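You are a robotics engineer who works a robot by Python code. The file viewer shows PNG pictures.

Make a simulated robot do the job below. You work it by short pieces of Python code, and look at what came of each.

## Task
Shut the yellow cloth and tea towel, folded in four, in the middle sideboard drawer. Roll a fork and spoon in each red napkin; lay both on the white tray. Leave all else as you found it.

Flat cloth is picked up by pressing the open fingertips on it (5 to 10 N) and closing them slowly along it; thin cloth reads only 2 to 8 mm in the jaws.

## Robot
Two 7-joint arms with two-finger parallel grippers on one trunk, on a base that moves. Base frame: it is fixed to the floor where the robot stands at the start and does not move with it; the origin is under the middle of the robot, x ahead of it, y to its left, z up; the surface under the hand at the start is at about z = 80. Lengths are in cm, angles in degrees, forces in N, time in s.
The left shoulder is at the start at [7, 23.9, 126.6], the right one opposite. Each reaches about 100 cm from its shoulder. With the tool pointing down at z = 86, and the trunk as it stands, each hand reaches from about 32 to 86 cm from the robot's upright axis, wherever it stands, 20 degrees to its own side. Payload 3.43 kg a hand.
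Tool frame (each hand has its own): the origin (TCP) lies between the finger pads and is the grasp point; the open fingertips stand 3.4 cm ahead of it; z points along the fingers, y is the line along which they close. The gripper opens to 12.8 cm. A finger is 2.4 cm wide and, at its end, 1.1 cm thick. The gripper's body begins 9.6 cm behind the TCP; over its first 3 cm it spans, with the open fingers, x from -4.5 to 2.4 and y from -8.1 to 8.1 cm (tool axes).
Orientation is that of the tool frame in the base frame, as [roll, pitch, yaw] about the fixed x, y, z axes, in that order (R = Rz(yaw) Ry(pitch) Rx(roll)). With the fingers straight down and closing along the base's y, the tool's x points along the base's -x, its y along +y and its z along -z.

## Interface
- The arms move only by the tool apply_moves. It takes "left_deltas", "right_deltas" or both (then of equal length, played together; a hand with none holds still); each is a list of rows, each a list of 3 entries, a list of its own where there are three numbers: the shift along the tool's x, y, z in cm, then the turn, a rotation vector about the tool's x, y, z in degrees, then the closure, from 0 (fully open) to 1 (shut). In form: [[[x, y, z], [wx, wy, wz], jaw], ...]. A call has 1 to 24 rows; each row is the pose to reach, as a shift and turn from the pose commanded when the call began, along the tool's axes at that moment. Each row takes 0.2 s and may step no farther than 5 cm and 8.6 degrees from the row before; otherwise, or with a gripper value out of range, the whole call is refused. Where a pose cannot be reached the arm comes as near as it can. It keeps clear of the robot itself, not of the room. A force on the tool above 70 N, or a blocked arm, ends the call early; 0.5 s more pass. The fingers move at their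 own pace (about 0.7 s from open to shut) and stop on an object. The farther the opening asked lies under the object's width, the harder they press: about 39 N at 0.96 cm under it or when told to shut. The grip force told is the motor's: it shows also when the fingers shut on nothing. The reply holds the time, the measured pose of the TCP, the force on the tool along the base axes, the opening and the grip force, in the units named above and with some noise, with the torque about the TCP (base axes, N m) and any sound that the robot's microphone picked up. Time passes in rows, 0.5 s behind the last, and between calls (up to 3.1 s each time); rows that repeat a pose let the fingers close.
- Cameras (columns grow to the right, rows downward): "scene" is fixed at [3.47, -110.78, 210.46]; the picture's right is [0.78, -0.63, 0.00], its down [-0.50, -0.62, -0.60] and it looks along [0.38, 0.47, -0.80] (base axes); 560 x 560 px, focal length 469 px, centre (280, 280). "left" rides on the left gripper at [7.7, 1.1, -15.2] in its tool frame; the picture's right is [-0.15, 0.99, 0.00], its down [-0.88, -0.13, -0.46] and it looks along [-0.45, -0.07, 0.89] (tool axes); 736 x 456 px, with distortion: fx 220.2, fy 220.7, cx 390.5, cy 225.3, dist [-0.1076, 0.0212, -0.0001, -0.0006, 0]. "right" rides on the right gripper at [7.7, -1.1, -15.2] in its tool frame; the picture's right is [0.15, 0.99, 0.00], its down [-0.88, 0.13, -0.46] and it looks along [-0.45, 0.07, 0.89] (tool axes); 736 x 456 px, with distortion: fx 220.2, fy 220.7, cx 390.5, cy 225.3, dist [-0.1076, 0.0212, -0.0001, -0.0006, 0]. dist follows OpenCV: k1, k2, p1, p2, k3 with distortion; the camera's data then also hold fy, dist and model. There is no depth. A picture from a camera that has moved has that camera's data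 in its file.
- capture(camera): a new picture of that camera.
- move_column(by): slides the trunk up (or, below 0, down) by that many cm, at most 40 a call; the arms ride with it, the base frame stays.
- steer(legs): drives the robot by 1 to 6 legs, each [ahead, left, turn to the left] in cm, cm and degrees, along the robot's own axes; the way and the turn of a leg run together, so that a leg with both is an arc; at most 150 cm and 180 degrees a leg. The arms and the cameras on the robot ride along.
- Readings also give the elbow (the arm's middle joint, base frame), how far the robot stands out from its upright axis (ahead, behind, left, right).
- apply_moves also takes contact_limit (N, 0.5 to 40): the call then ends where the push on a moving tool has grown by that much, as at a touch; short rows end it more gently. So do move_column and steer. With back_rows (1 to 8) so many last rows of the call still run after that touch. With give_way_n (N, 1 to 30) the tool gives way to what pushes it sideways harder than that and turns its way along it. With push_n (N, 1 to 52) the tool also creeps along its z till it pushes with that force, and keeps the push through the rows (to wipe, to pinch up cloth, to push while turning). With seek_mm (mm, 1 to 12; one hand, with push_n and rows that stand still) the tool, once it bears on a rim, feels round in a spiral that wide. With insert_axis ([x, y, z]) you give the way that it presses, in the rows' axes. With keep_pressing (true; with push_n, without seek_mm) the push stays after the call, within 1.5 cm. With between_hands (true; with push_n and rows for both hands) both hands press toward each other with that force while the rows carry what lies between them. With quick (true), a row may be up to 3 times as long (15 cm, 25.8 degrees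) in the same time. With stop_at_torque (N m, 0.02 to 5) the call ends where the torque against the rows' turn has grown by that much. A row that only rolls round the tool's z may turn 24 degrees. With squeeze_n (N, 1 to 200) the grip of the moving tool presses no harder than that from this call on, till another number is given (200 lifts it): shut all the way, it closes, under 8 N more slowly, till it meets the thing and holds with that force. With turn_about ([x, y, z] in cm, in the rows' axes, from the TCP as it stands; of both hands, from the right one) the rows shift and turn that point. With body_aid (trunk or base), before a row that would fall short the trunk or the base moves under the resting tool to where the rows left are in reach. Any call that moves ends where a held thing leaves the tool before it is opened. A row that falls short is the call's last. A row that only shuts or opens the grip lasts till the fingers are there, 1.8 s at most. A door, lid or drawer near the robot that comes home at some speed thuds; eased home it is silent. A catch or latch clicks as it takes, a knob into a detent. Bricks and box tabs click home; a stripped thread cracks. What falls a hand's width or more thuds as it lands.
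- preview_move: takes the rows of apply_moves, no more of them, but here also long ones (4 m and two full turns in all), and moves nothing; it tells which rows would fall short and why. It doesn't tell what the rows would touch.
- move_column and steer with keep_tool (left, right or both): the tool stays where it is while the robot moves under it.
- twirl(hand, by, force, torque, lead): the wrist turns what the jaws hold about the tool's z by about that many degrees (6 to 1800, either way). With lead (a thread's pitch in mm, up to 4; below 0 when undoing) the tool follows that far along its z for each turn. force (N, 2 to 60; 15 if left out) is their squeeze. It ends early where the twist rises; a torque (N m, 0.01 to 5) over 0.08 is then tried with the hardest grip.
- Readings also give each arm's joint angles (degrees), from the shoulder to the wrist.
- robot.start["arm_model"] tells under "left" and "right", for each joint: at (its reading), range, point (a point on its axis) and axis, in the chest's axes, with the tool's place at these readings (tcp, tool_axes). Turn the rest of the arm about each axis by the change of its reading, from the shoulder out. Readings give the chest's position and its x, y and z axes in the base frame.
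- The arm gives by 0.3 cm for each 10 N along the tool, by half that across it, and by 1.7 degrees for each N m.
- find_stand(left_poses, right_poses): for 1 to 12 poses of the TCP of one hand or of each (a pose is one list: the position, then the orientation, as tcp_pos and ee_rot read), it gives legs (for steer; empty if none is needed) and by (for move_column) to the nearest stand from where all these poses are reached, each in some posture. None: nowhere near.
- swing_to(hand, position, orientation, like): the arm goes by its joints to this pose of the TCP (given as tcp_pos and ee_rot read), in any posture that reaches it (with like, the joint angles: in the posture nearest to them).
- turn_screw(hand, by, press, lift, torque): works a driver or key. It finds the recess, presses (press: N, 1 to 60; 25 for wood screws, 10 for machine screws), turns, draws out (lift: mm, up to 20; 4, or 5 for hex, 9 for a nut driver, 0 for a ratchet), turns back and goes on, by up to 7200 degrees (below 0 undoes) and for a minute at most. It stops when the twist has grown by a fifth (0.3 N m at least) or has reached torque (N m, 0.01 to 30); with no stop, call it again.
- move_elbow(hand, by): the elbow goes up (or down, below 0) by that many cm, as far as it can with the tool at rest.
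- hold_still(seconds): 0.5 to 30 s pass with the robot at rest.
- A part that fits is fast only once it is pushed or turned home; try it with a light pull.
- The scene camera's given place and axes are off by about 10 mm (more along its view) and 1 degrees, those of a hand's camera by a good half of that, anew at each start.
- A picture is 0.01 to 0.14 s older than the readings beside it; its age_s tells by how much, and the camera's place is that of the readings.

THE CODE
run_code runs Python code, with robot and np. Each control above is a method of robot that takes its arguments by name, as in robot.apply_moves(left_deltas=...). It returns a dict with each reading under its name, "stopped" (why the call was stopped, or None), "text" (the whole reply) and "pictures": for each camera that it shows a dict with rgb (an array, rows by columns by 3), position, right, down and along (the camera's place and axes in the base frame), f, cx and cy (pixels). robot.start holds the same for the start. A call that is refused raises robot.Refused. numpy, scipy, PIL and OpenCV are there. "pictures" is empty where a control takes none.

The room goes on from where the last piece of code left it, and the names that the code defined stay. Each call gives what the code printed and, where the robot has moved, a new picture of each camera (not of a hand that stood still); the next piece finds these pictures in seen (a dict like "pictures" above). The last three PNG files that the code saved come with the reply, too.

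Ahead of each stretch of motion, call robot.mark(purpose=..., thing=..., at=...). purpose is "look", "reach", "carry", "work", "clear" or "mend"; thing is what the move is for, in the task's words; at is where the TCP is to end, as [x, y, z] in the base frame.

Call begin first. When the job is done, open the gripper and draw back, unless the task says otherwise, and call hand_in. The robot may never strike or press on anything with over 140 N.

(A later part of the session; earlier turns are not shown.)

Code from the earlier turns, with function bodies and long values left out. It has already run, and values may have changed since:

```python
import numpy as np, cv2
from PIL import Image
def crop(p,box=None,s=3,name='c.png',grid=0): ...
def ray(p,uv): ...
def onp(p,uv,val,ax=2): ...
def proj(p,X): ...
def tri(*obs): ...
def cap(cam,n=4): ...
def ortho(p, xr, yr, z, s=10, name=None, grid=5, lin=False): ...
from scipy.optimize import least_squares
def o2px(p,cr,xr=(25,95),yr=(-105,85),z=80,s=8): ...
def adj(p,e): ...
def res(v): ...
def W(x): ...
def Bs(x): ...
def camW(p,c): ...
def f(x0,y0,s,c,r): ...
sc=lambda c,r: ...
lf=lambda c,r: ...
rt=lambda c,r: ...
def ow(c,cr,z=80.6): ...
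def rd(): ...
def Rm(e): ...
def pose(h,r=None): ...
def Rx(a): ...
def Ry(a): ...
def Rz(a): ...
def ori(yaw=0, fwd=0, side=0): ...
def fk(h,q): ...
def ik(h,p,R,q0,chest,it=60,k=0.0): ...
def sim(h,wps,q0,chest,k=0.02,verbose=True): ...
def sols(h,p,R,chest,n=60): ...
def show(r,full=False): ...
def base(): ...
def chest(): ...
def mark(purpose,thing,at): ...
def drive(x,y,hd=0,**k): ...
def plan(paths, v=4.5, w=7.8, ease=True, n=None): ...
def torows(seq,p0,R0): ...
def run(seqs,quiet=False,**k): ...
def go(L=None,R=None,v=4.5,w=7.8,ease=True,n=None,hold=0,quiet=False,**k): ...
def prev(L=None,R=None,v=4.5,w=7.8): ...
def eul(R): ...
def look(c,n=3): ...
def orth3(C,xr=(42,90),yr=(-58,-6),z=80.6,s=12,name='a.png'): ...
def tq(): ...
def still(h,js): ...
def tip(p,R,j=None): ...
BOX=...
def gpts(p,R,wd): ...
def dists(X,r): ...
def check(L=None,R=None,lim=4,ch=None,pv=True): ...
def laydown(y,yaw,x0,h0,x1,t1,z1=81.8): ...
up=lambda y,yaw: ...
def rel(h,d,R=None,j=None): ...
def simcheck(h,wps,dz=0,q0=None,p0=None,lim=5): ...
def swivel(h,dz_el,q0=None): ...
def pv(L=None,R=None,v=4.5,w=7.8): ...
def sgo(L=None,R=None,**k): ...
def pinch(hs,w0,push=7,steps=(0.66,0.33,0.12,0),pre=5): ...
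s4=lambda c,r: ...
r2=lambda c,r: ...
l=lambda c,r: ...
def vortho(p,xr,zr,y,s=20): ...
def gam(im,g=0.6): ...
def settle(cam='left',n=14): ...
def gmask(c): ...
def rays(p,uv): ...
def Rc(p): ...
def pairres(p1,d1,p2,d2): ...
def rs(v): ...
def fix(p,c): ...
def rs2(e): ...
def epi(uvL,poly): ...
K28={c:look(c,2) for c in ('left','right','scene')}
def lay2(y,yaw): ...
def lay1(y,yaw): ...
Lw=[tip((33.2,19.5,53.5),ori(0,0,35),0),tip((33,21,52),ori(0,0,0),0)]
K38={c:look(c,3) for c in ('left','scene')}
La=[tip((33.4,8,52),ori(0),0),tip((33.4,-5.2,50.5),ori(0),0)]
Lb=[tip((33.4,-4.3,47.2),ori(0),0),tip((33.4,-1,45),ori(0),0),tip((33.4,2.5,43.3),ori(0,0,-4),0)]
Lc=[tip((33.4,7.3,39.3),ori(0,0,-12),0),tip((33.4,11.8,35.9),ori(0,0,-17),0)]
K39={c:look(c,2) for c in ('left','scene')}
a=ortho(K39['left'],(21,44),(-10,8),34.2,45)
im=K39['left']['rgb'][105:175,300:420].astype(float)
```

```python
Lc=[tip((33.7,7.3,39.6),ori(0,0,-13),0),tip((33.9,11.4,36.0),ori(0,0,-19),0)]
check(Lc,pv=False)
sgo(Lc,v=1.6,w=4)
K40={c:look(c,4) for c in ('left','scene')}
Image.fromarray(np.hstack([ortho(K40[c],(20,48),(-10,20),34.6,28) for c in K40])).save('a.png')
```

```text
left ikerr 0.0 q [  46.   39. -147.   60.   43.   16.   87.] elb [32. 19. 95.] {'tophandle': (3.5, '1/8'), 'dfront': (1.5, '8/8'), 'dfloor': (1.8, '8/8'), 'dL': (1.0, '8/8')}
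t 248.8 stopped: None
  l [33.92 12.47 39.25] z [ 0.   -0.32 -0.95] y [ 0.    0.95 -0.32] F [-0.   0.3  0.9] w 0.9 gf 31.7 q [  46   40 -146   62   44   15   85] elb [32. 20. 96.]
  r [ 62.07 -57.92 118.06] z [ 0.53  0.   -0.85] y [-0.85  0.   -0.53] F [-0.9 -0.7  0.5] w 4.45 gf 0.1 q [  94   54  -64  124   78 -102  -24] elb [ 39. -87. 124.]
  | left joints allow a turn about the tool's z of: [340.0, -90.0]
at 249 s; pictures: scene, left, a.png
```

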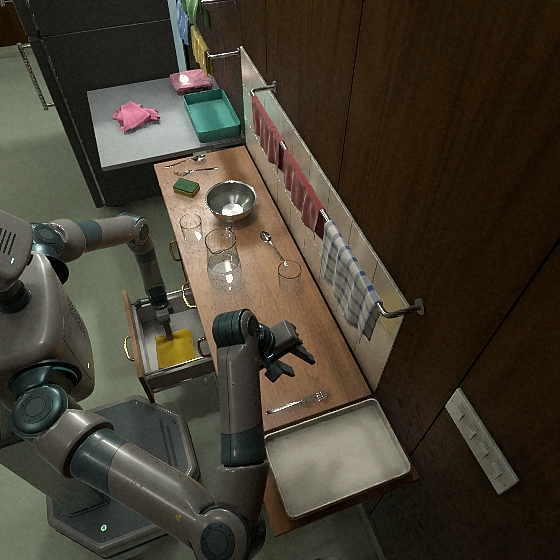

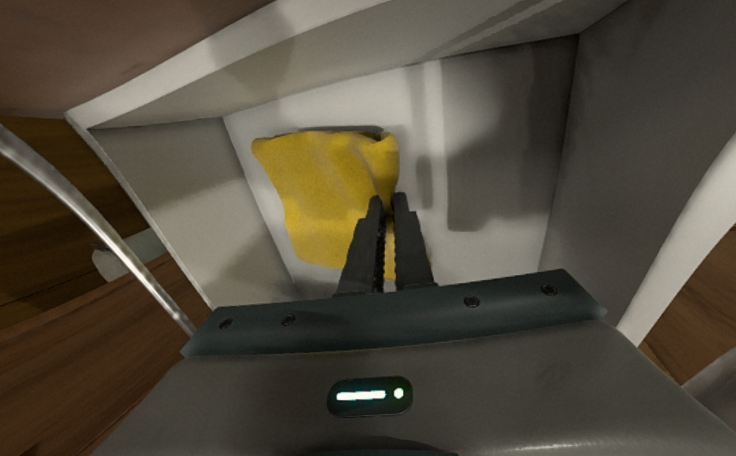

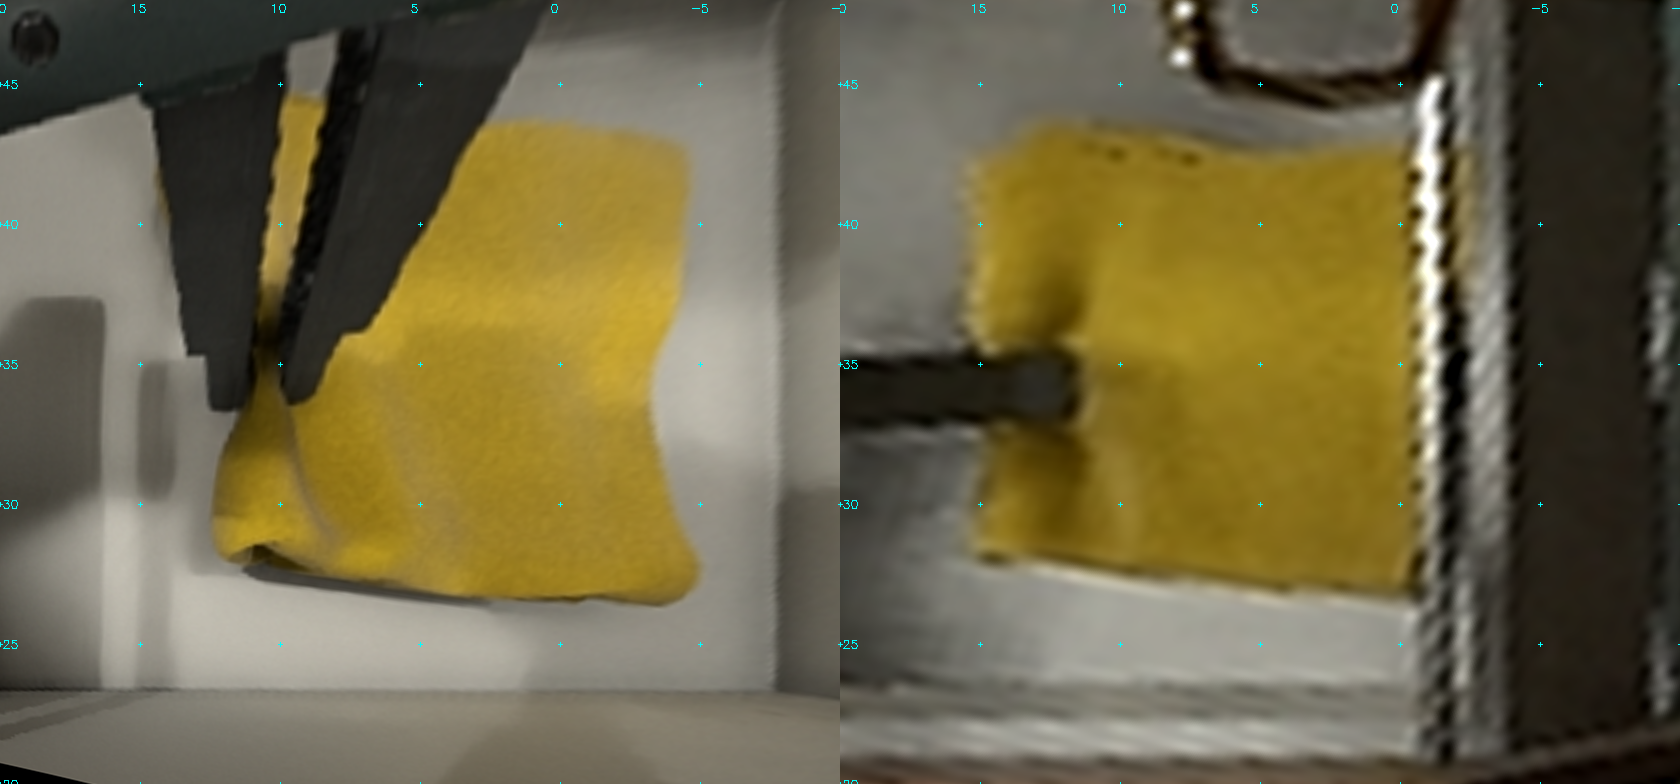

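```python
mark('clear','yellow cloth',(33.5,10,54))
go(L=[rel('left',(0,-0.2,0.5),None,3.2)],n=1,quiet=True)
sgo(L=[tip((33.9,11.6,41),ori(0,0,-13),3.5),((33,8,54),ori(0),4)],v=3)
K41={c:look(c,4) for c in ('left','scene')}
Image.fromarray(np.hstack([ortho(K41[c],(20,48),(-10,20),34.8,28) for c in K41])).save('a.png')
im=K41['left']['rgb'][90:240,280:450].astype(float); crop(np.clip((im-20)*1.4,0,255).astype(np.uint8),None,7,'b.png')
```

```text
t 251.6 stopped: None
  l [32.96  8.1  54.06] z [ 0.   -0.01 -1.  ] y [-0.    1.   -0.01] F [-0.   0.1  0.5] w 3.9 gf 0.1 q [  51   59 -122  107   33  -43   81] elb [ 28.  29. 104.]
  r [ 62.09 -57.91 118.03] z [ 0.53  0.   -0.85] y [-0.85  0.   -0.53] F [-0.9 -0.8  0.4] w 4.45 gf 0.0 q [  94   54  -64  124   78 -102  -24] elb [ 39. -87. 124.]
  | left joints allow a turn about the tool's z of: [270.0, -210.0]
at 252 s; pictures: scene, left, a.png, b.png
```

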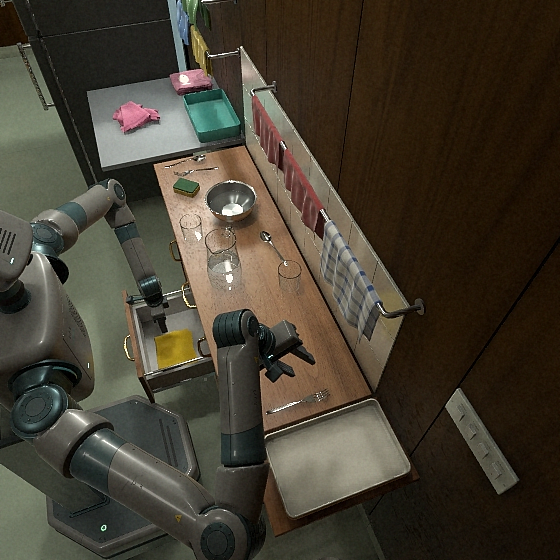

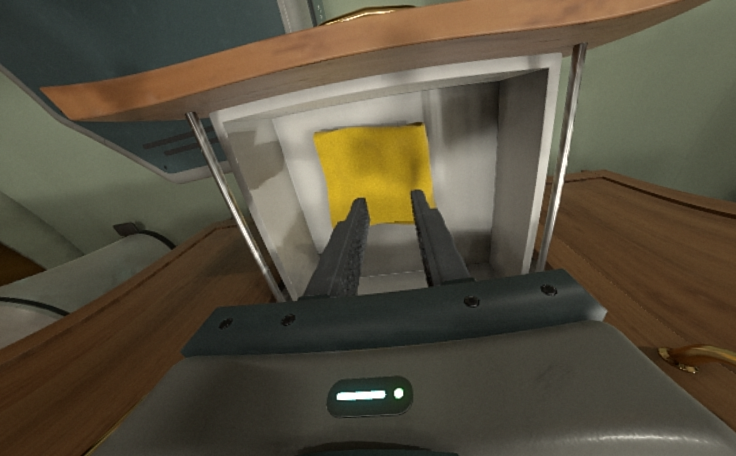

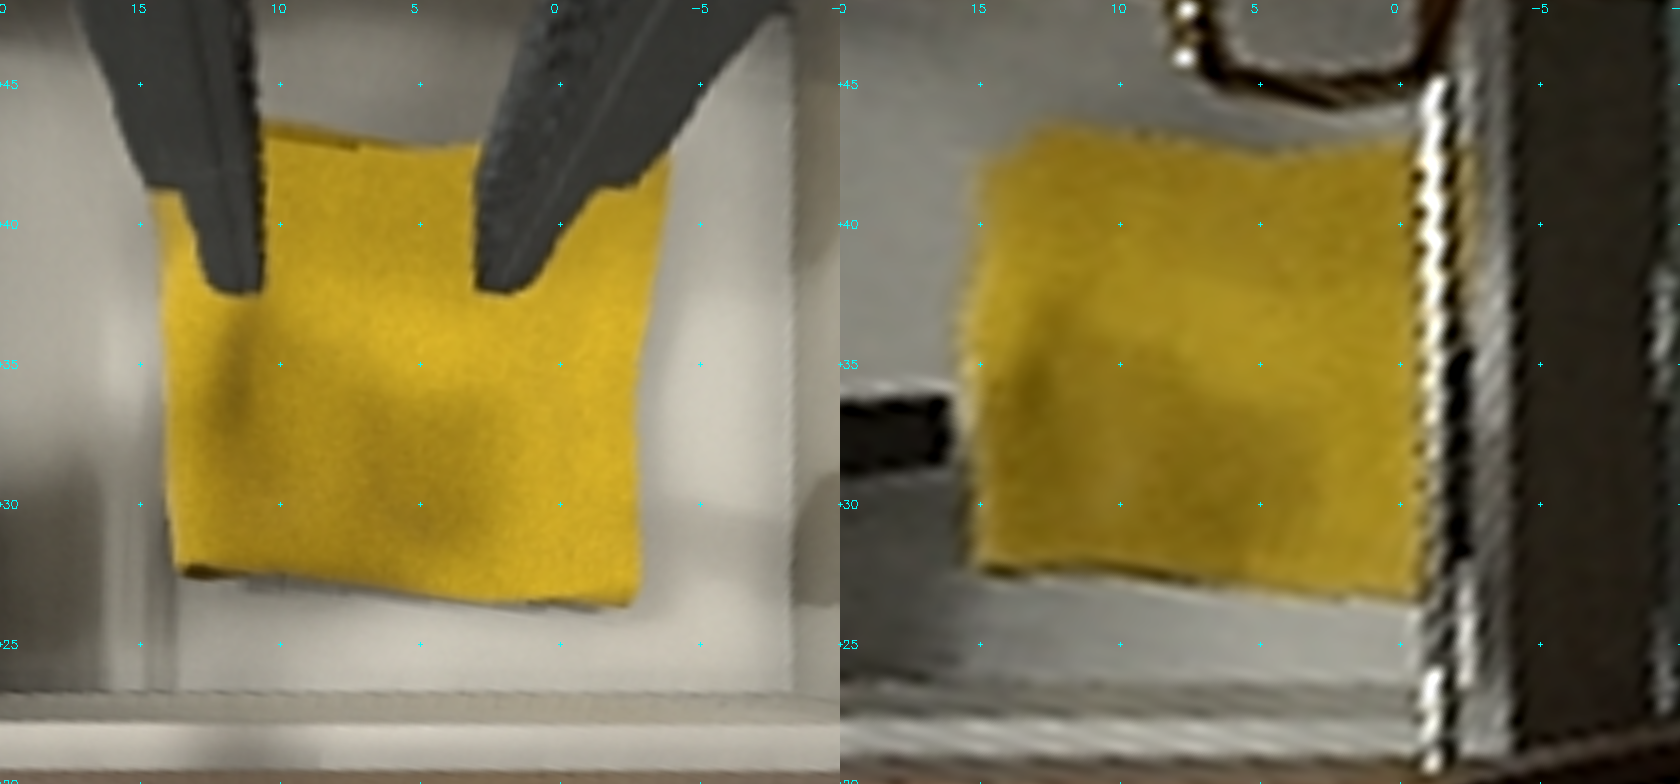

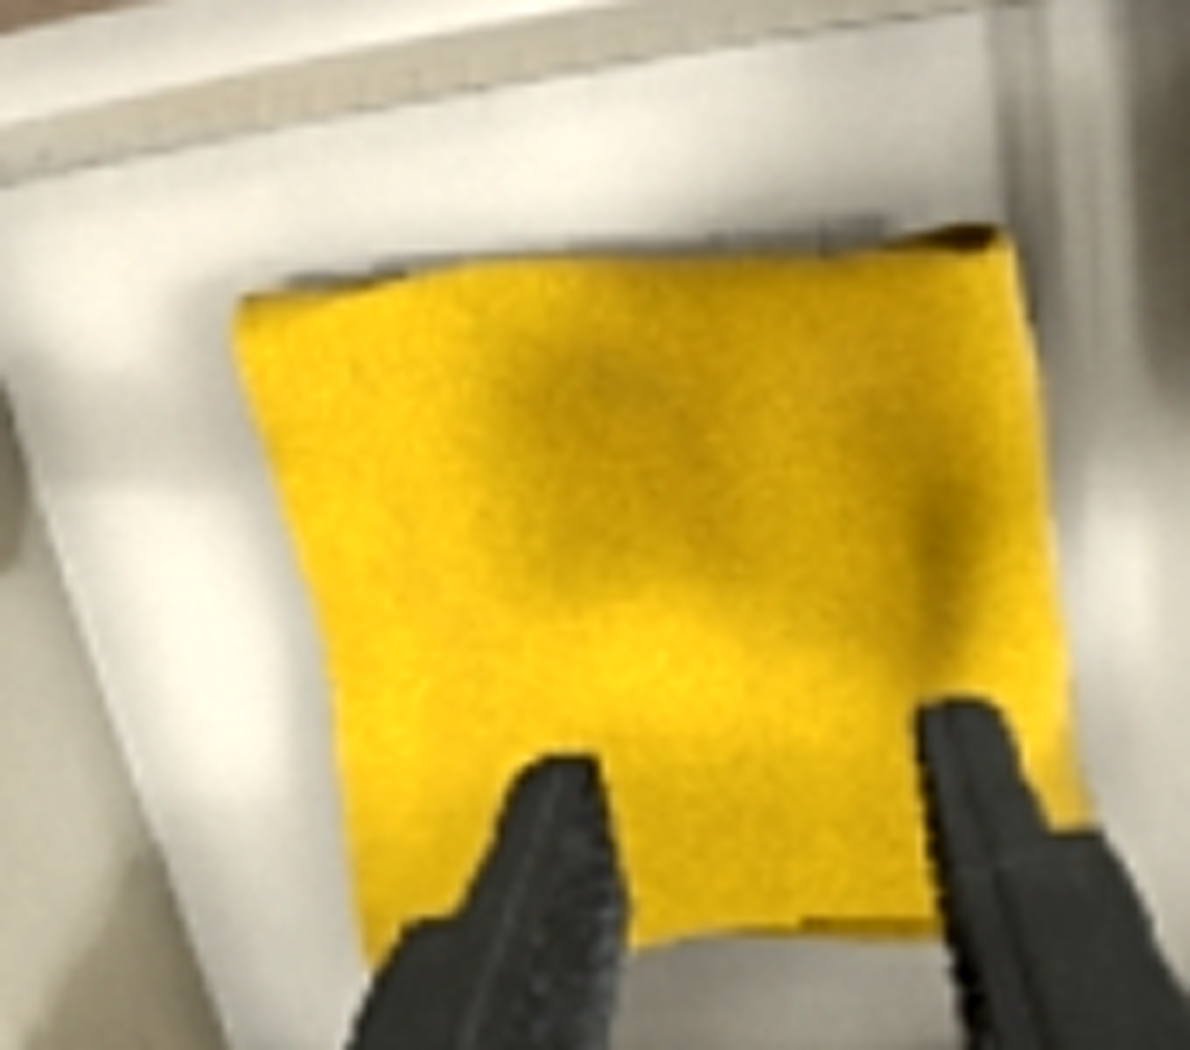

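```python
KR=look('right',5); KS=look('scene',5)
crop(KR,(50,110,330,330),5,'a.png',10); crop(K28['right'],(0,0,330,330),3.6,'b.png',20); crop(K28['left'],(460,0,736,330),3.6,'c.png',20)
```

```text
at 252 s; pictures: a.png, b.png, c.png
```

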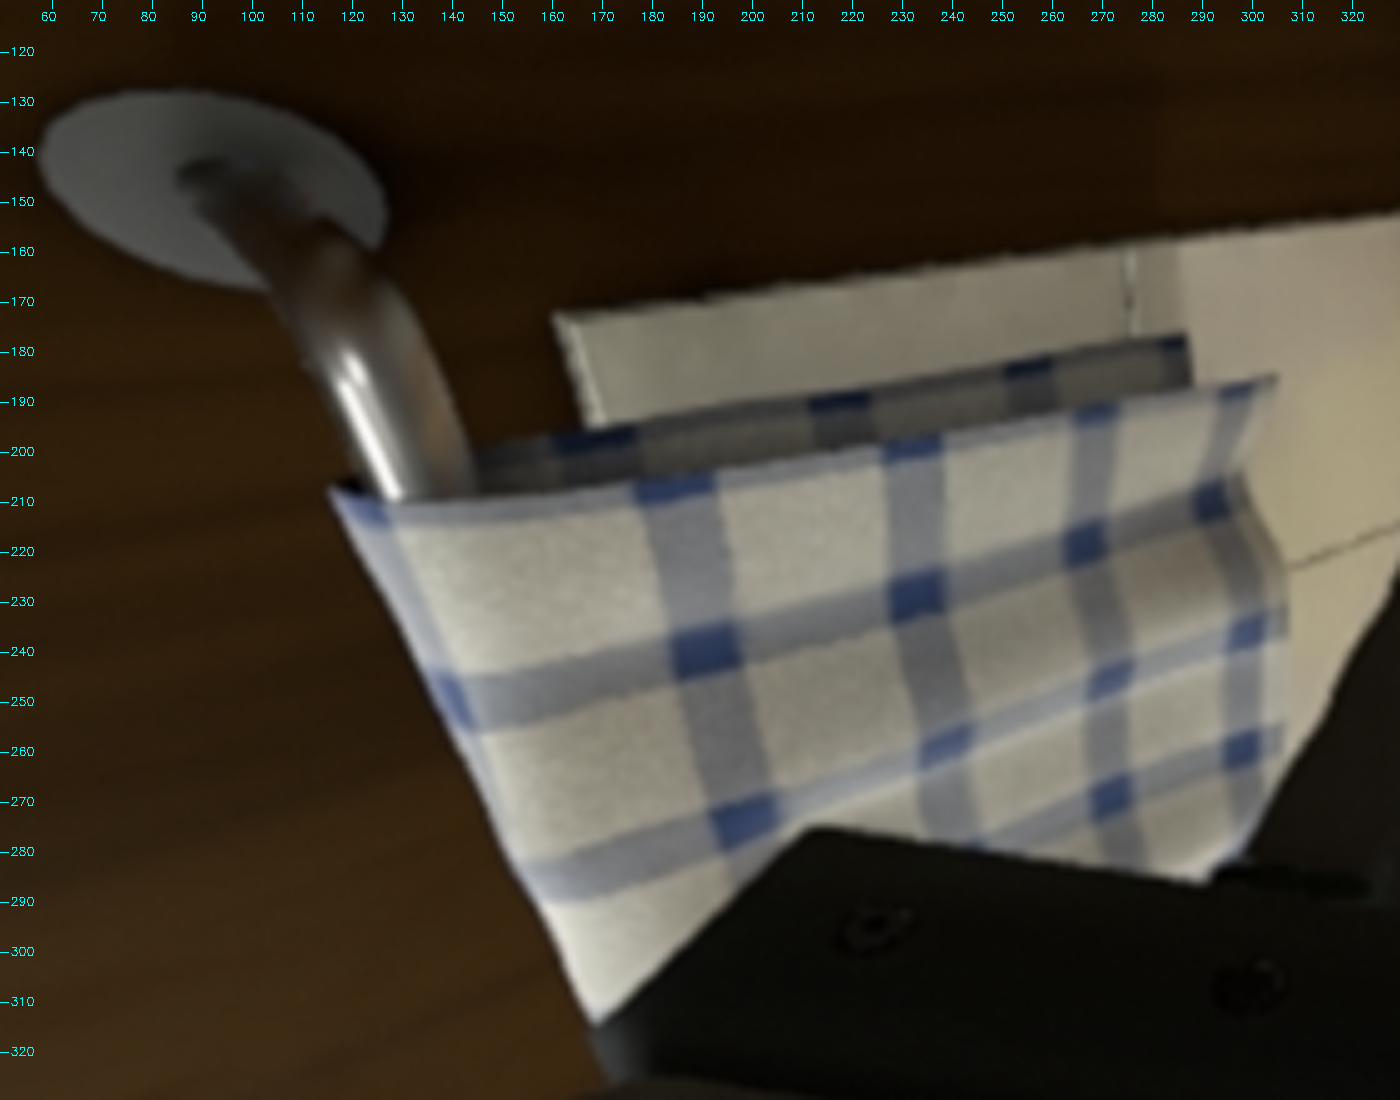

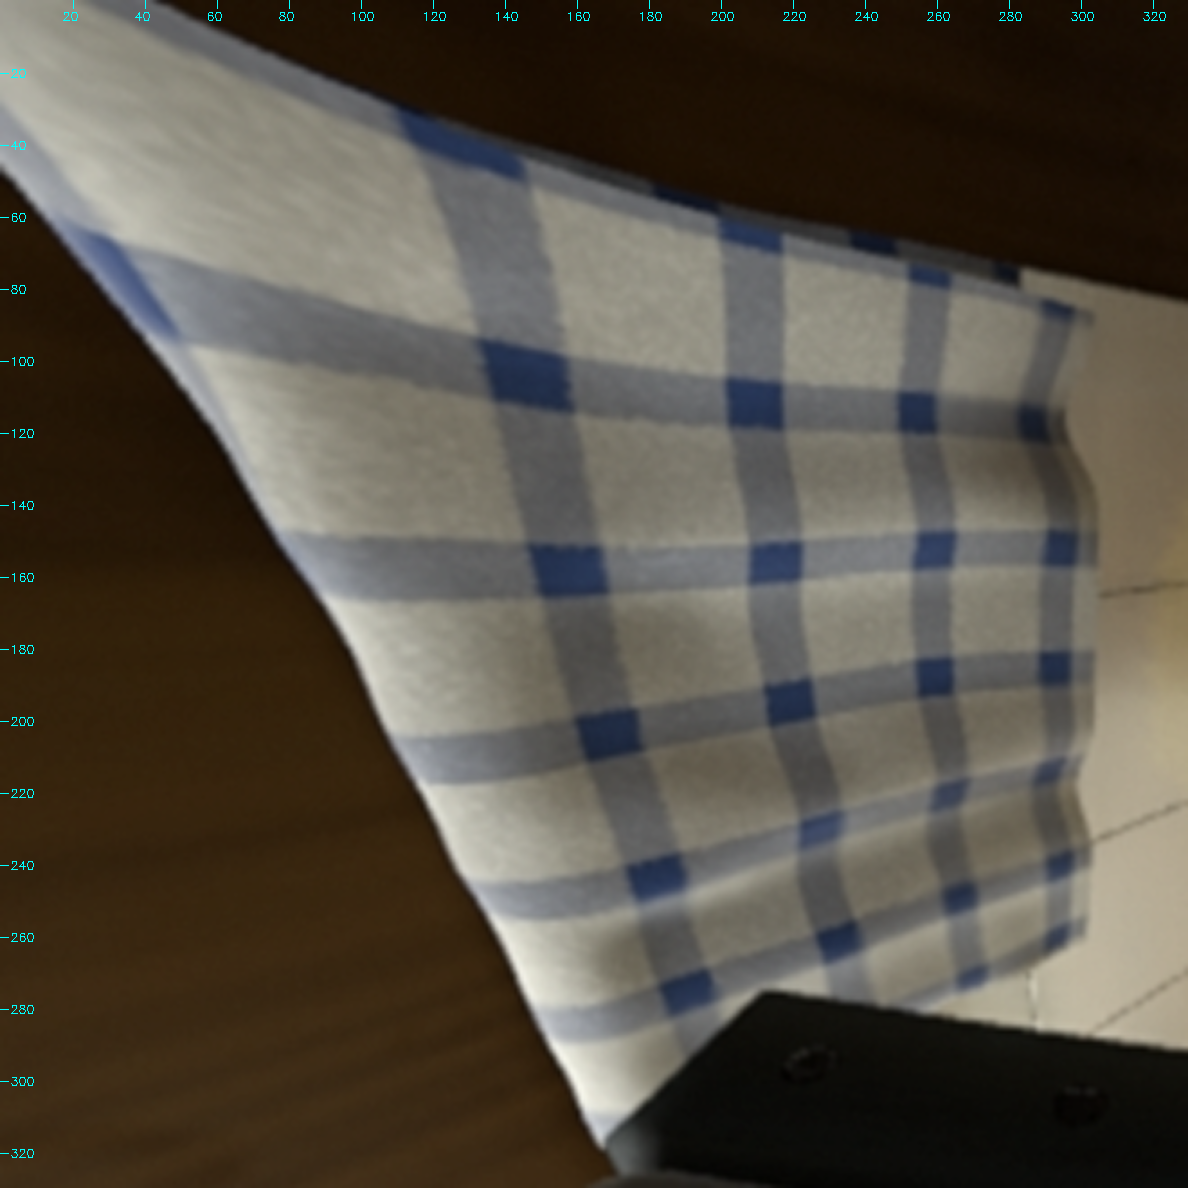

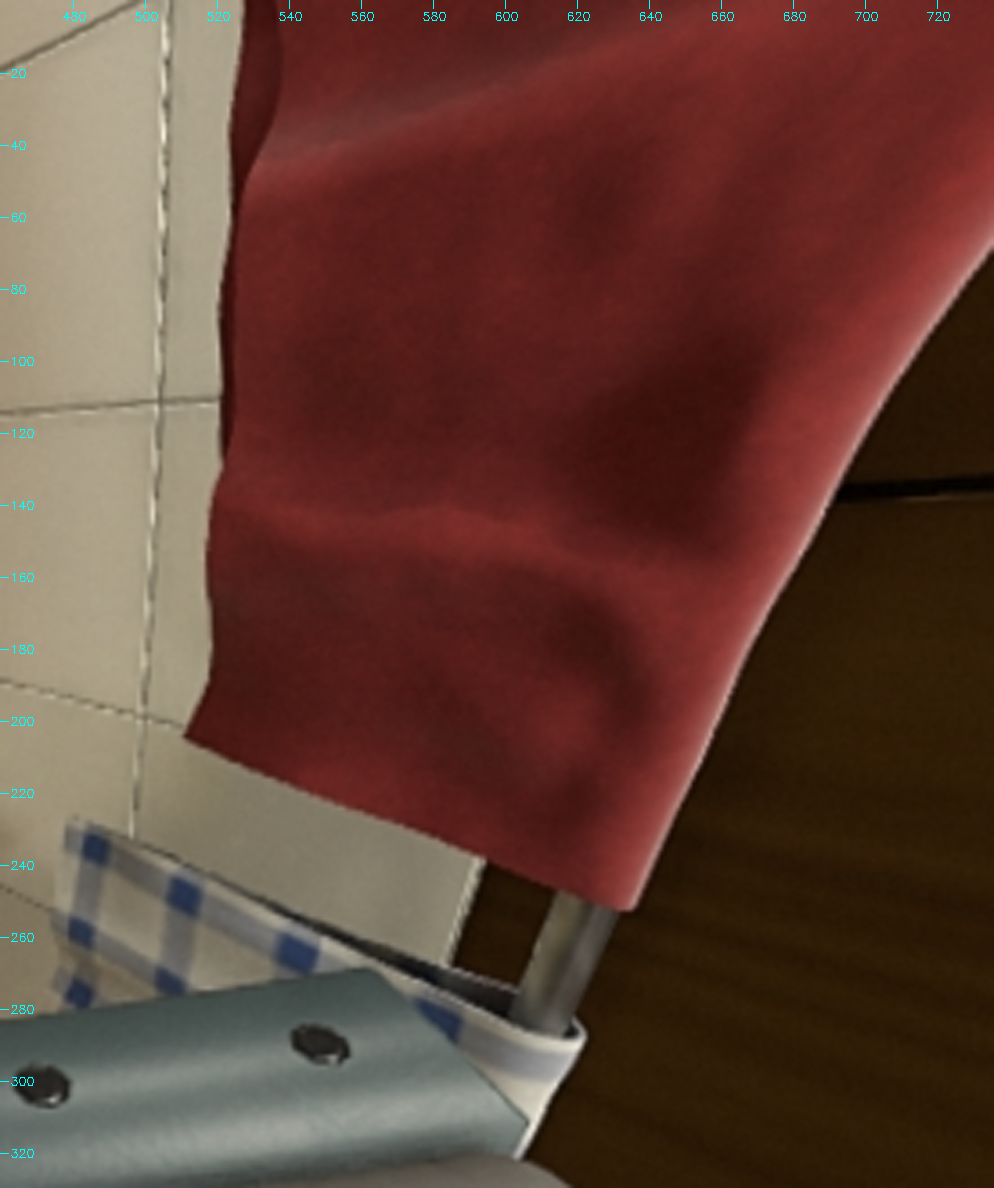

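```python
a=lambda c,r:(KR,f(50,110,5,c,r)); b=lambda c,r:(K28['right'],f(0,0,3.6,c,r)); c_=lambda c,r:(K28['left'],f(460,0,3.6,c,r)); sc=lambda c,r:(KS,f(230,70,4,c,r))
print('front corner',tri(a(1277,376),b(1092,315),sc(517,1092)))
print('back corner',tri(a(1187,335),b(1020,267),sc(557,1085)))
for n,(u,v) in enumerate((((705,650),(525,375)),((917,596),(755,402)),((1085,542),(917,412)),((1210,502),(1032,422)),((745,820),(568,570)),((450,700),(125,285)))): print(n,tri(a(*u),b(*v)))
# rail: lines through the bare parts
from itertools import product
obsr=[a(435,490),a(395,380),c_(583,915),c_(545,1015),sc(384,580),sc(215,300),sc(603,950)]
def rr(v):
    out=[]
    for p,uv in obsr:
        o,d=ray(p,uv); n=np.cross(d,[0,1,0]); n/=np.linalg.norm(n); out.append((np.array([v[0],0,v[1]])-o)@n)
    return out
s=least_squares(rr,[80.7,129]); print(s.x,np.round(s.fun,2))
xr_,zr_=s.x
print('dia',np.linalg.norm(onp(*a(383,497),xr_,0)[2]-onp(*a(478,492),xr_,0)[2]),onp(*c_(552,897),xr_,0),onp(*c_(615,912),xr_,0))
for n,o in dict(towelR=a(420,502),towelL=c_(545,1035),nap2R=c_(590,900)).items(): print(n,onp(*o,xr_-0.9,0))
print('nap2 front corner',tri(c_(183,737),sc(338,647)),'towel left bottom',tri(c_(66,820),b(1085,935)))
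```

```text
front corner (array([ 80.59, -55.  , 110.96]), [0.12, 0.02, 0.14])
back corner (array([ 82.4 , -56.14, 112.59]), [0.02, 0.11, 0.13])
0 (array([ 80.86, -52.02, 125.93]), [0.01, 0.01])
1 (array([ 80.78, -51.7 , 121.53]), [0.01, 0.01])
2 (array([ 80.95, -51.58, 117.07]), [0.0, 0.0])
3 (array([ 81.26, -51.41, 112.91]), [0.01, 0.01])
4 (array([ 80.47, -47.87, 126.29]), [0.0, 0.0])
5 (array([ 81.13, -52.51, 129.87]), [0.02, 0.02])
[ 81.81 128.93] [ 0.04  0.11 -0.02 -0.14 -0.07 -0.06  0.12]
dia 1.1850923664896698 [ 81.81 -26.69 128.15] [ 81.81 -26.54 129.54]
towelR [ 80.91 -56.4  129.2 ]
towelL [ 80.91 -30.62 129.32]
nap2R [ 80.91 -25.92 129.02]
nap2 front corner (array([ 80.63, -23.49, 118.05]), [1.2, 1.2]) towel left bottom (array([ 80.7 , -29.65, 111.99]), [0.07, 0.07])
at 252 s; pictures: none, as the robot has not moved
```

```python
BOX['wall']=(89.2,200,-200,200,0,250); BOX['rail']=(81.1,82.5,-60.5,36,128.2,129.6)
for k in ('towel','nap1','nap2'): b=list(BOX[k]); b[0]=79.8; b[1]=83.8; BOX[k]=tuple(b)
RAIL=np.array([81.8,0,128.9])
def railpose(y,yaw,depth,j,t=45):
    R=ori(yaw,t); return tip(RAIL+[0,y,0]+R[:,2]*depth,R,j)
mark('reach','tea towel',railpose(-33,-90,-5,4.5)[0])
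show(robot.move_column(by=12))
Lw=[((35,11,84),ori(-20),4.5),((43,4,108),ori(-50,3),4.5),((58,-18,128),ori(-78,22),4.5),railpose(-33,-90,-5,4.5)]
Rw=[(None,None,4.5),((64,-57.5,131),ori(90,34),4.5),((69,-55.5,134),ori(90,40),4.5),railpose(-54,90,-5,4.5)]
check(Lw,Rw)
```

```text
t 253.8 stopped: None
  l [33.01  8.05 65.97] z [ 0.   -0.01 -1.  ] y [-0.    1.   -0.01] F [-0.5  1.1  0.2] w 3.9 gf 0.0 q [  51   58 -122  107   33  -42   82] elb [ 28.  29. 116.]
  r [ 62.18 -57.89 130.  ] z [ 0.53  0.   -0.85] y [-0.85  0.   -0.53] F [-1.1 -0.9  0. ] w 4.45 gf 0.0 q [  94   54  -64  124   78 -102  -24] elb [ 39. -87. 136.]
left ikerr 0.0 q [ 119.   11. -102.   91.   74.  -76.   -7.] elb [ 48.  -1. 153.] {'towel': (3.9, '53/53')}
right ikerr 0.0 q [ 95.  43. -67. 106.  61. -92. -33.] elb [ 44. -81. 137.] {'towel': (3.9, '53/53')}
24 rows: every row is in reach
at 254 s; pictures: scene, right, left
```

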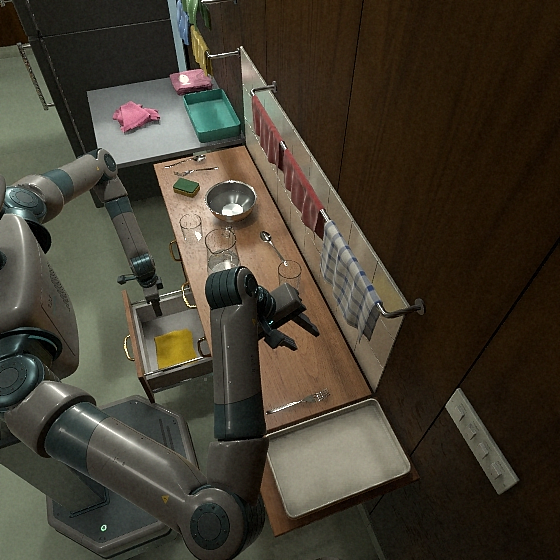

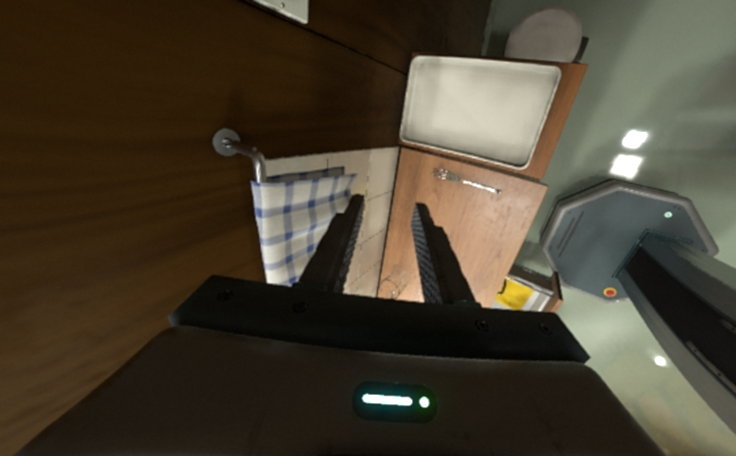

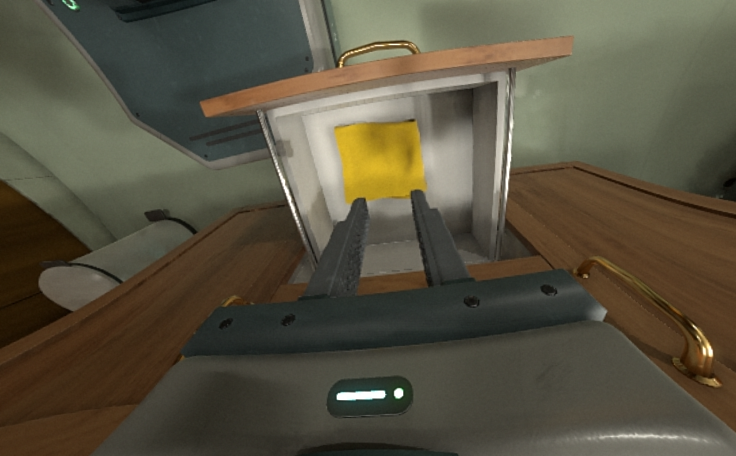

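```python
go(Lw,Rw)
K42={c:look(c,3) for c in ('left','right')}
def overlay(p,pts,box,s=4):
    im=cv2.resize(np.ascontiguousarray(p['rgb'][box[1]:box[3],box[0]:box[2]]),None,fx=s,fy=s,interpolation=cv2.INTER_CUBIC)
    for u,v in proj(p,pts): cv2.circle(im,(int((u-box[0]+.5)*s),int((v-box[1]+.5)*s)),2,(0,255,0),-1)
    return im
ln=[RAIL+[0,y,0] for y in np.arange(-60,36,1.)]
Image.fromarray(np.hstack([overlay(K42[c],ln,(300,80,480,310)) for c in K42])).save('a.png')
```

```text
t 259.6 stopped: None
  l [ 75.82 -33.71 134.57] z [ 0.71  0.   -0.71] y [ 0.71 -0.01  0.71] F [0.7 0.7 0. ] w 4.51 gf 0.1 q [116  11 -97  92  71 -80  -7] elb [ 48.  -1. 152.]
  r [ 75.79 -54.21 134.87] z [ 0.71 -0.01 -0.7 ] y [-0.7   0.   -0.71] F [-1.6 -1.3  0.8] w 4.45 gf 0.1 q [ 95  43 -66 107  60 -93 -32] elb [ 44. -81. 137.]
  | left joints allow a turn about the tool's z of: [160.0, -210.0]
  | right joints allow a turn about the tool's z of: [220.0, -150.0]
Traceback (most recent call last):
  File "code86", line 9, in <module>
    Image.fromarray(np.hstack([overlay(K42[c],ln,(300,80,480,310)) for c in K42])).save('a.png')
                               ~~~~~~~^^^^^^^^^^^^^^^^^^^^^^^^^^^^
  File "code86", line 6, in overlay
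    for u,v in proj(p,pts): cv2.circle(im,(int((u-box[0]+.5)*s),int((v-box[1]+.5)*s)),2,(0,255,0),-1)
                            ~~~~~~~~~~^^^^^^^^^^^^^^^^^^^^^^^^^^^^^^^^^^^^^^^^^^^^^^^^^^^^^^^^^^^^^^^
cv2.error: OpenCV(4.12.0) :-1: error: (-5:Bad argument) in function 'circle'
> Overload resolution failed:
>  - Can't parse 'center'. Sequence item with index 1 has a wrong type
>  - Can't parse 'center'. Sequence item with index 1 has a wrong type
at 260 s; pictures: scene, right, left
```

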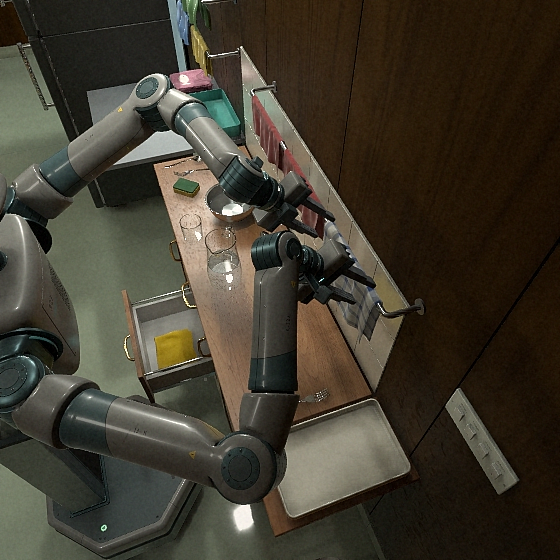

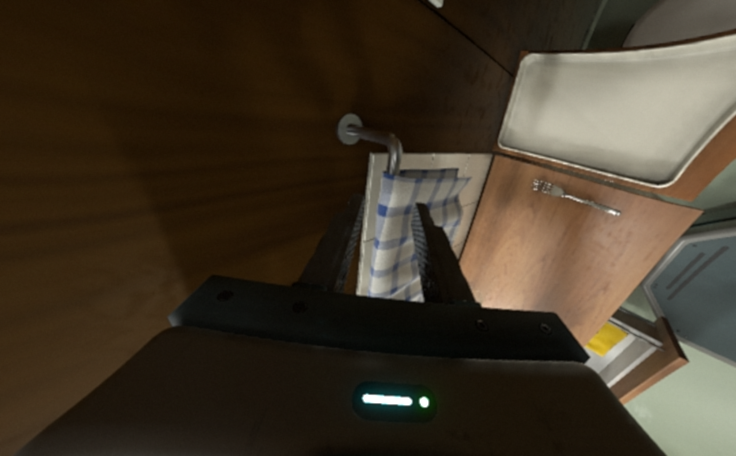

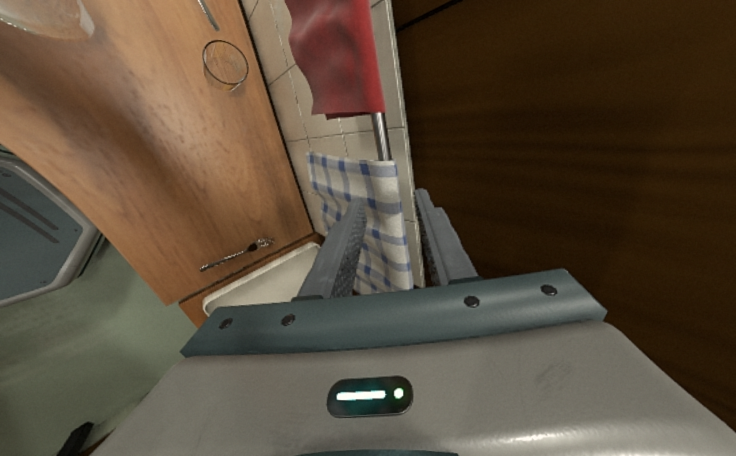

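```python
def overlay(p,pts,box,s=4):
    im=cv2.resize(np.ascontiguousarray(p['rgb'][box[1]:box[3],box[0]:box[2]]),None,fx=s,fy=s,interpolation=cv2.INTER_CUBIC)
    for u,v in proj(p,pts):
        if abs(u)<2000 and abs(v)<2000: cv2.circle(im,(int((u-box[0]+.5)*s),int((v-box[1]+.5)*s)),2,(0,255,0),-1)
    return im
ln=[RAIL+[0,y,0] for y in np.arange(-60,-20,1.)]
Image.fromarray(gam(np.hstack([overlay(K42[c],ln,(320,100,460,260),6) for c in K42]),0.8)).save('a.png')
```

```text
at 260 s; pictures: a.png
```

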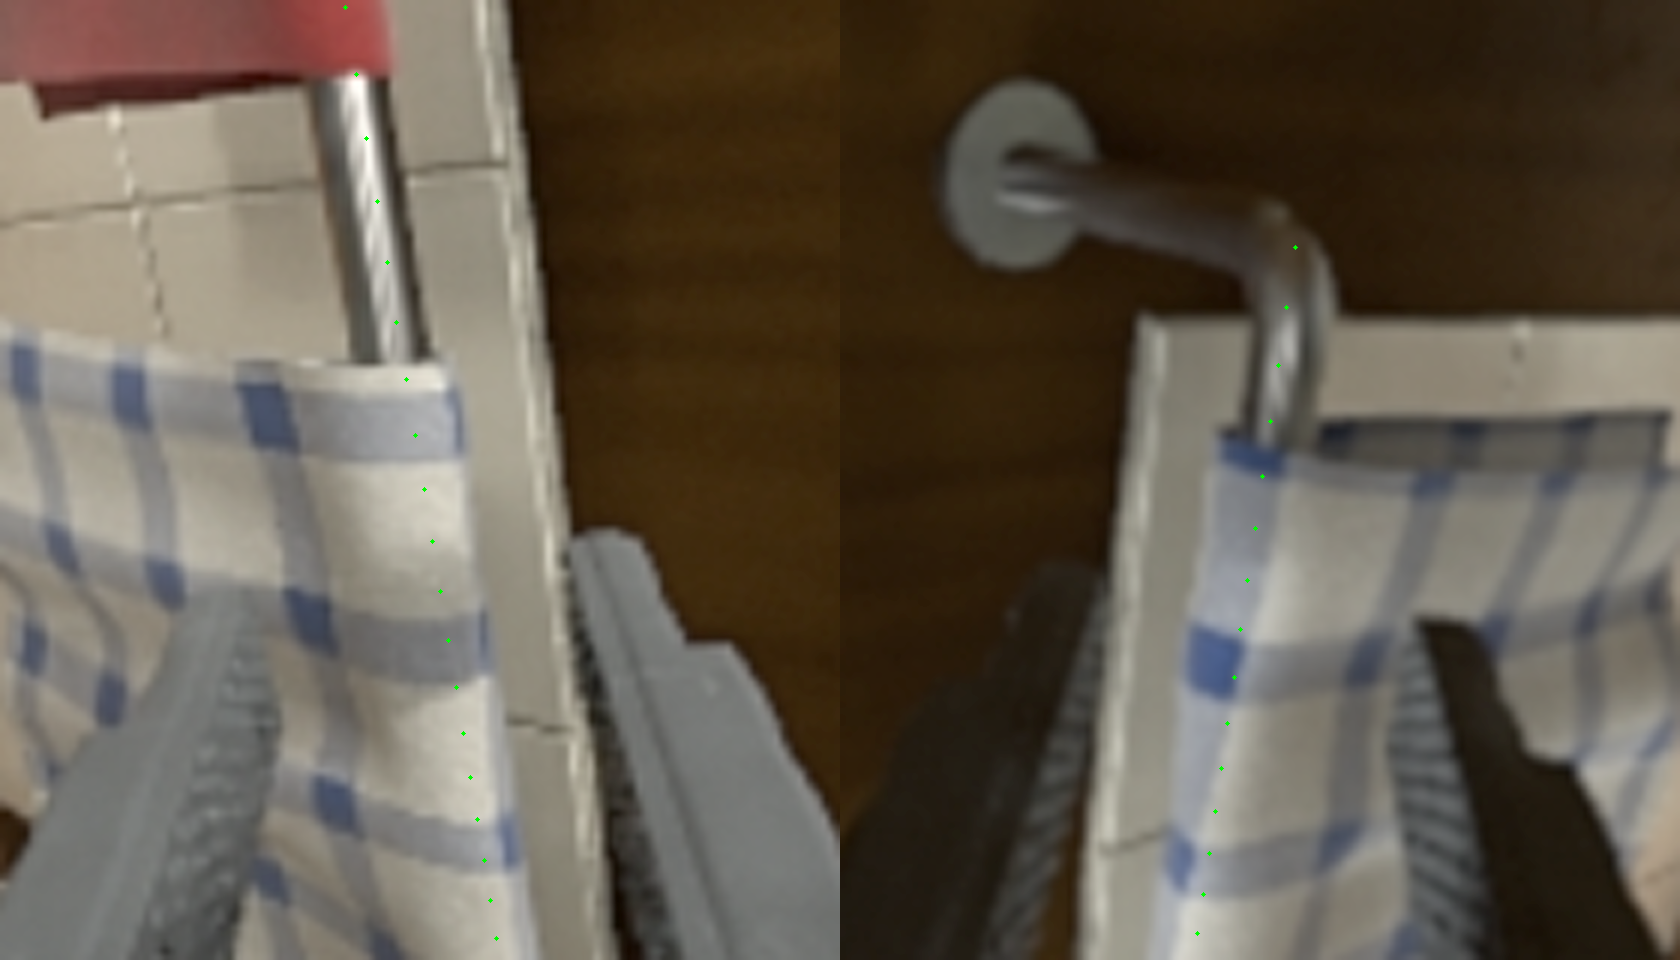

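```python
mark('reach','tea towel',railpose(-33,-90,0.9,4)[0])
sgo([railpose(-33,-90,-2,4),railpose(-33,-90,0.9,4)],[railpose(-54,90,-2,4),railpose(-54,90,0.9,4)],v=2,quiet=True)
go(L=[(None,None,0)],R=[(None,None,0)],n=1,squeeze_n=8)
K43={c:look(c,2) for c in ('left','right')}
Image.fromarray(gam(np.hstack([overlay(K43[c],ln[:0],(320,130,460,290),6) if False else cv2.resize(K43[c]['rgb'][130:290,320:460],None,fx=6,fy=6,interpolation=cv2.INTER_CUBIC) for c in K43]),0.8)).save('a.png')
```

```text
t 264.2 stopped: None
  l [ 79.87 -32.91 130.61] z [ 0.71 -0.   -0.71] y [ 0.71 -0.    0.71] F [-1.9  0.8  0.5] w 1.66 gf 7.9 q [112  11 -99  87  67 -76 -10] elb [ 50.  -1. 148.]
  r [ 79.92 -53.87 130.74] z [ 0.7   0.01 -0.71] y [-0.71  0.   -0.7 ] F [-2.7 -1.   1.1] w 1.7 gf 8.0 q [ 92  41 -69 101  58 -87 -34] elb [ 45. -80. 135.]
  | left joints allow a turn about the tool's z of: [160.0, -240.0]
  | right joints allow a turn about the tool's z of: [240.0, -150.0]
at 265 s; pictures: scene, right, left, a.png
```

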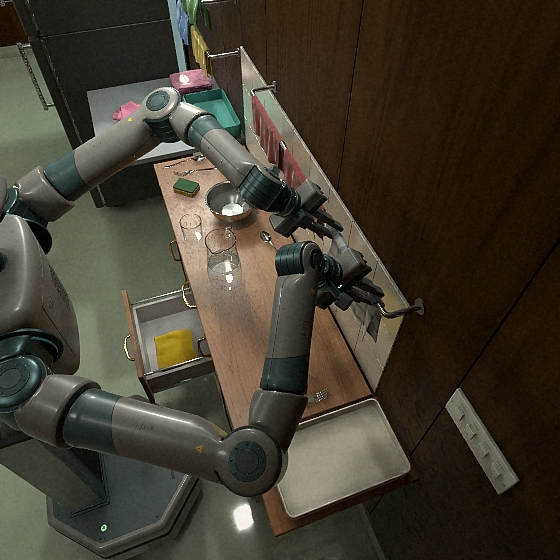

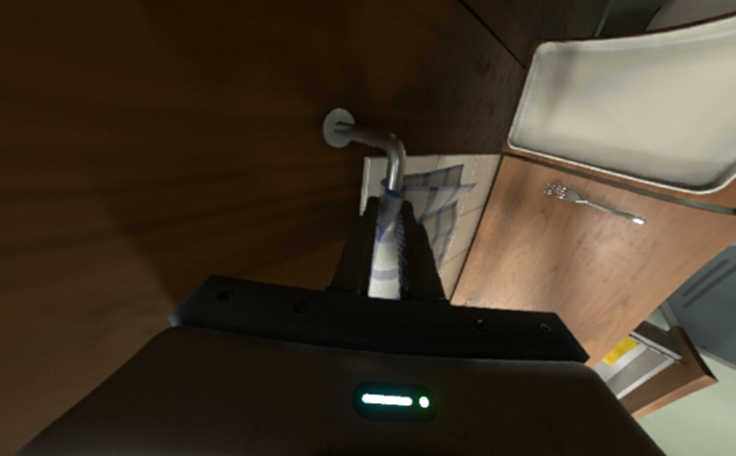

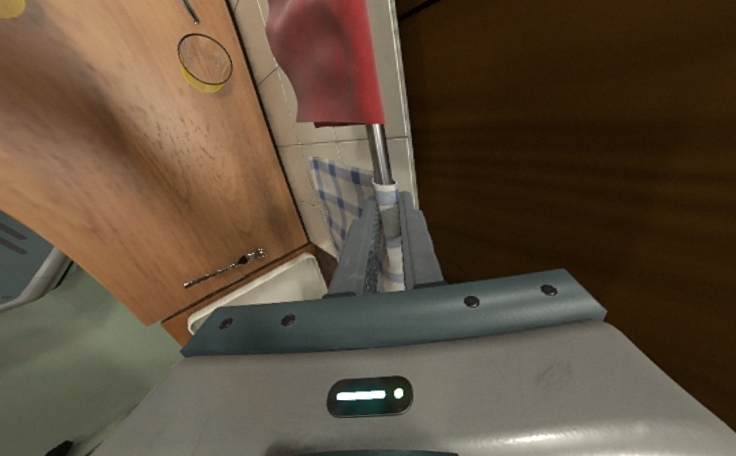

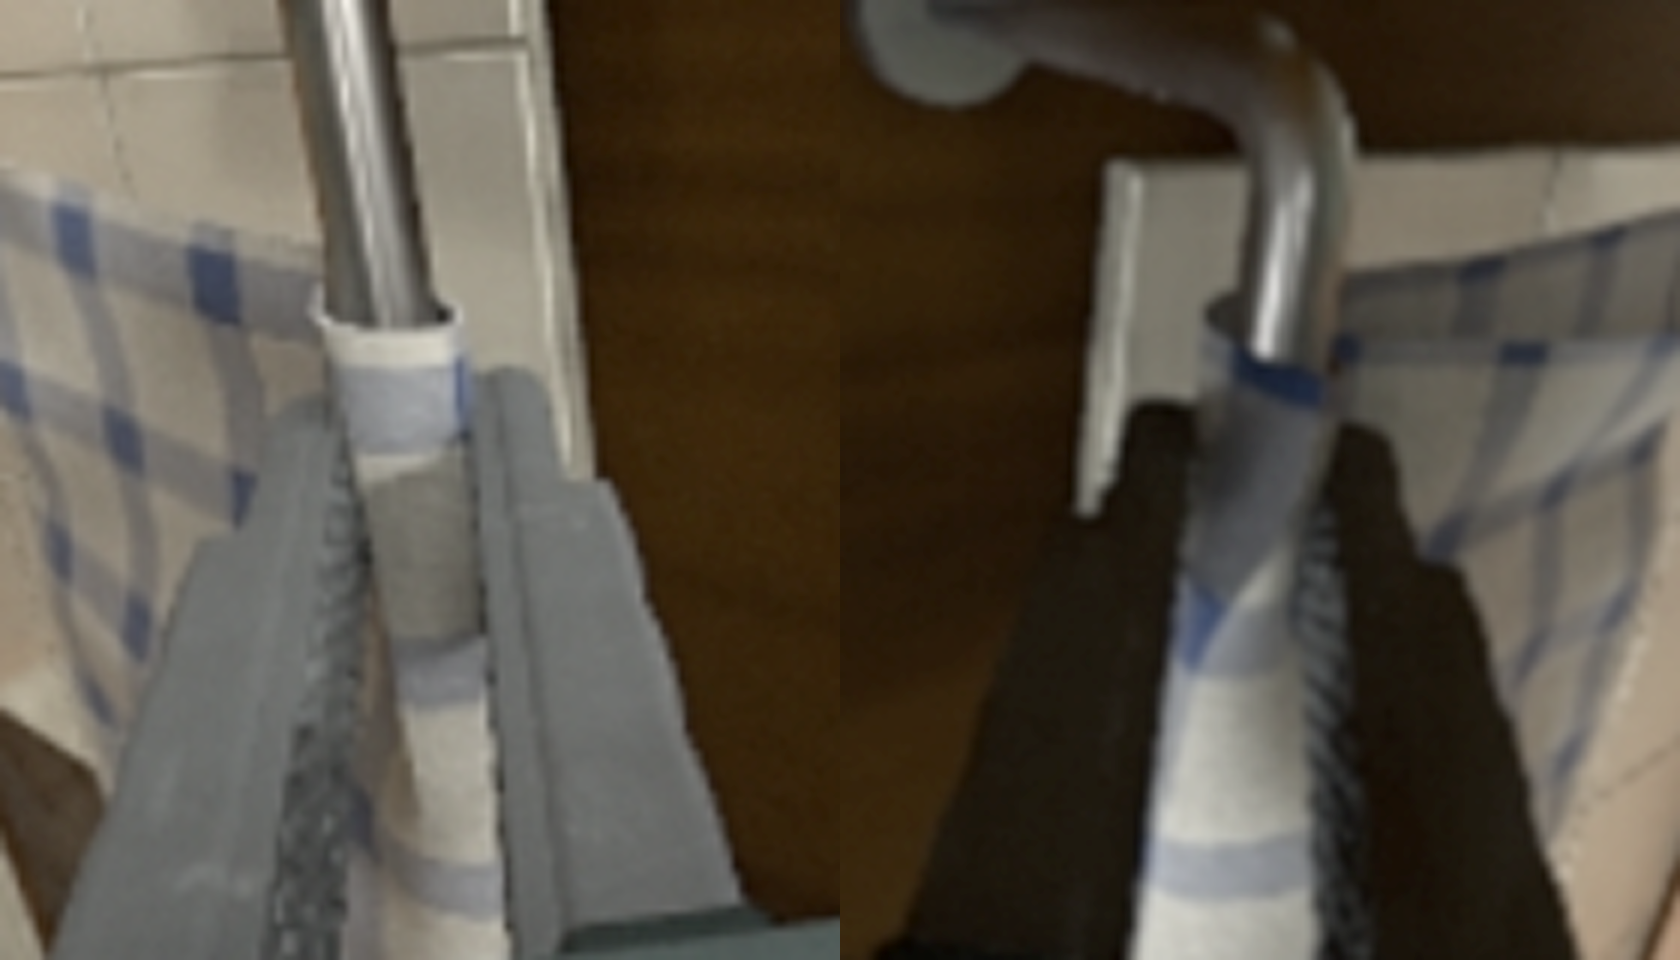

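```python
mark('work','tea towel',railpose(-33,-90,-1.6,0)[0])
go([railpose(-33,-90,-1.6,0)],[railpose(-54,90,-1.6,0)],n=12,hold=1)
K44={c:look(c,2) for c in ('left','right')}
Image.fromarray(gam(np.hstack([cv2.resize(K44[c]['rgb'][130:290,320:460],None,fx=6,fy=6,interpolation=cv2.INTER_CUBIC) for c in K44]),0.8)).save('a.png')
```

```text
t 267.6 stopped: None
  l [ 78.4  -32.99 132.48] z [ 0.7  -0.   -0.71] y [ 0.71 -0.    0.7 ] F [1.5 1.2 0.1] w 1.31 gf 8.6 q [114  11 -98  89  69 -77  -9] elb [ 49.  -1. 150.]
  r [ 78.26 -54.   132.37] z [ 0.71 -0.   -0.7 ] y [-0.7  -0.01 -0.71] F [-1.4 -0.7  1.2] w 0.26 gf 15.8 q [ 93  42 -69 104  58 -89 -33] elb [ 45. -81. 136.]
  | left joints allow a turn about the tool's z of: [160.0, -240.0]
  | right joints allow a turn about the tool's z of: [230.0, -150.0]
at 269 s; pictures: scene, right, left, a.png
```

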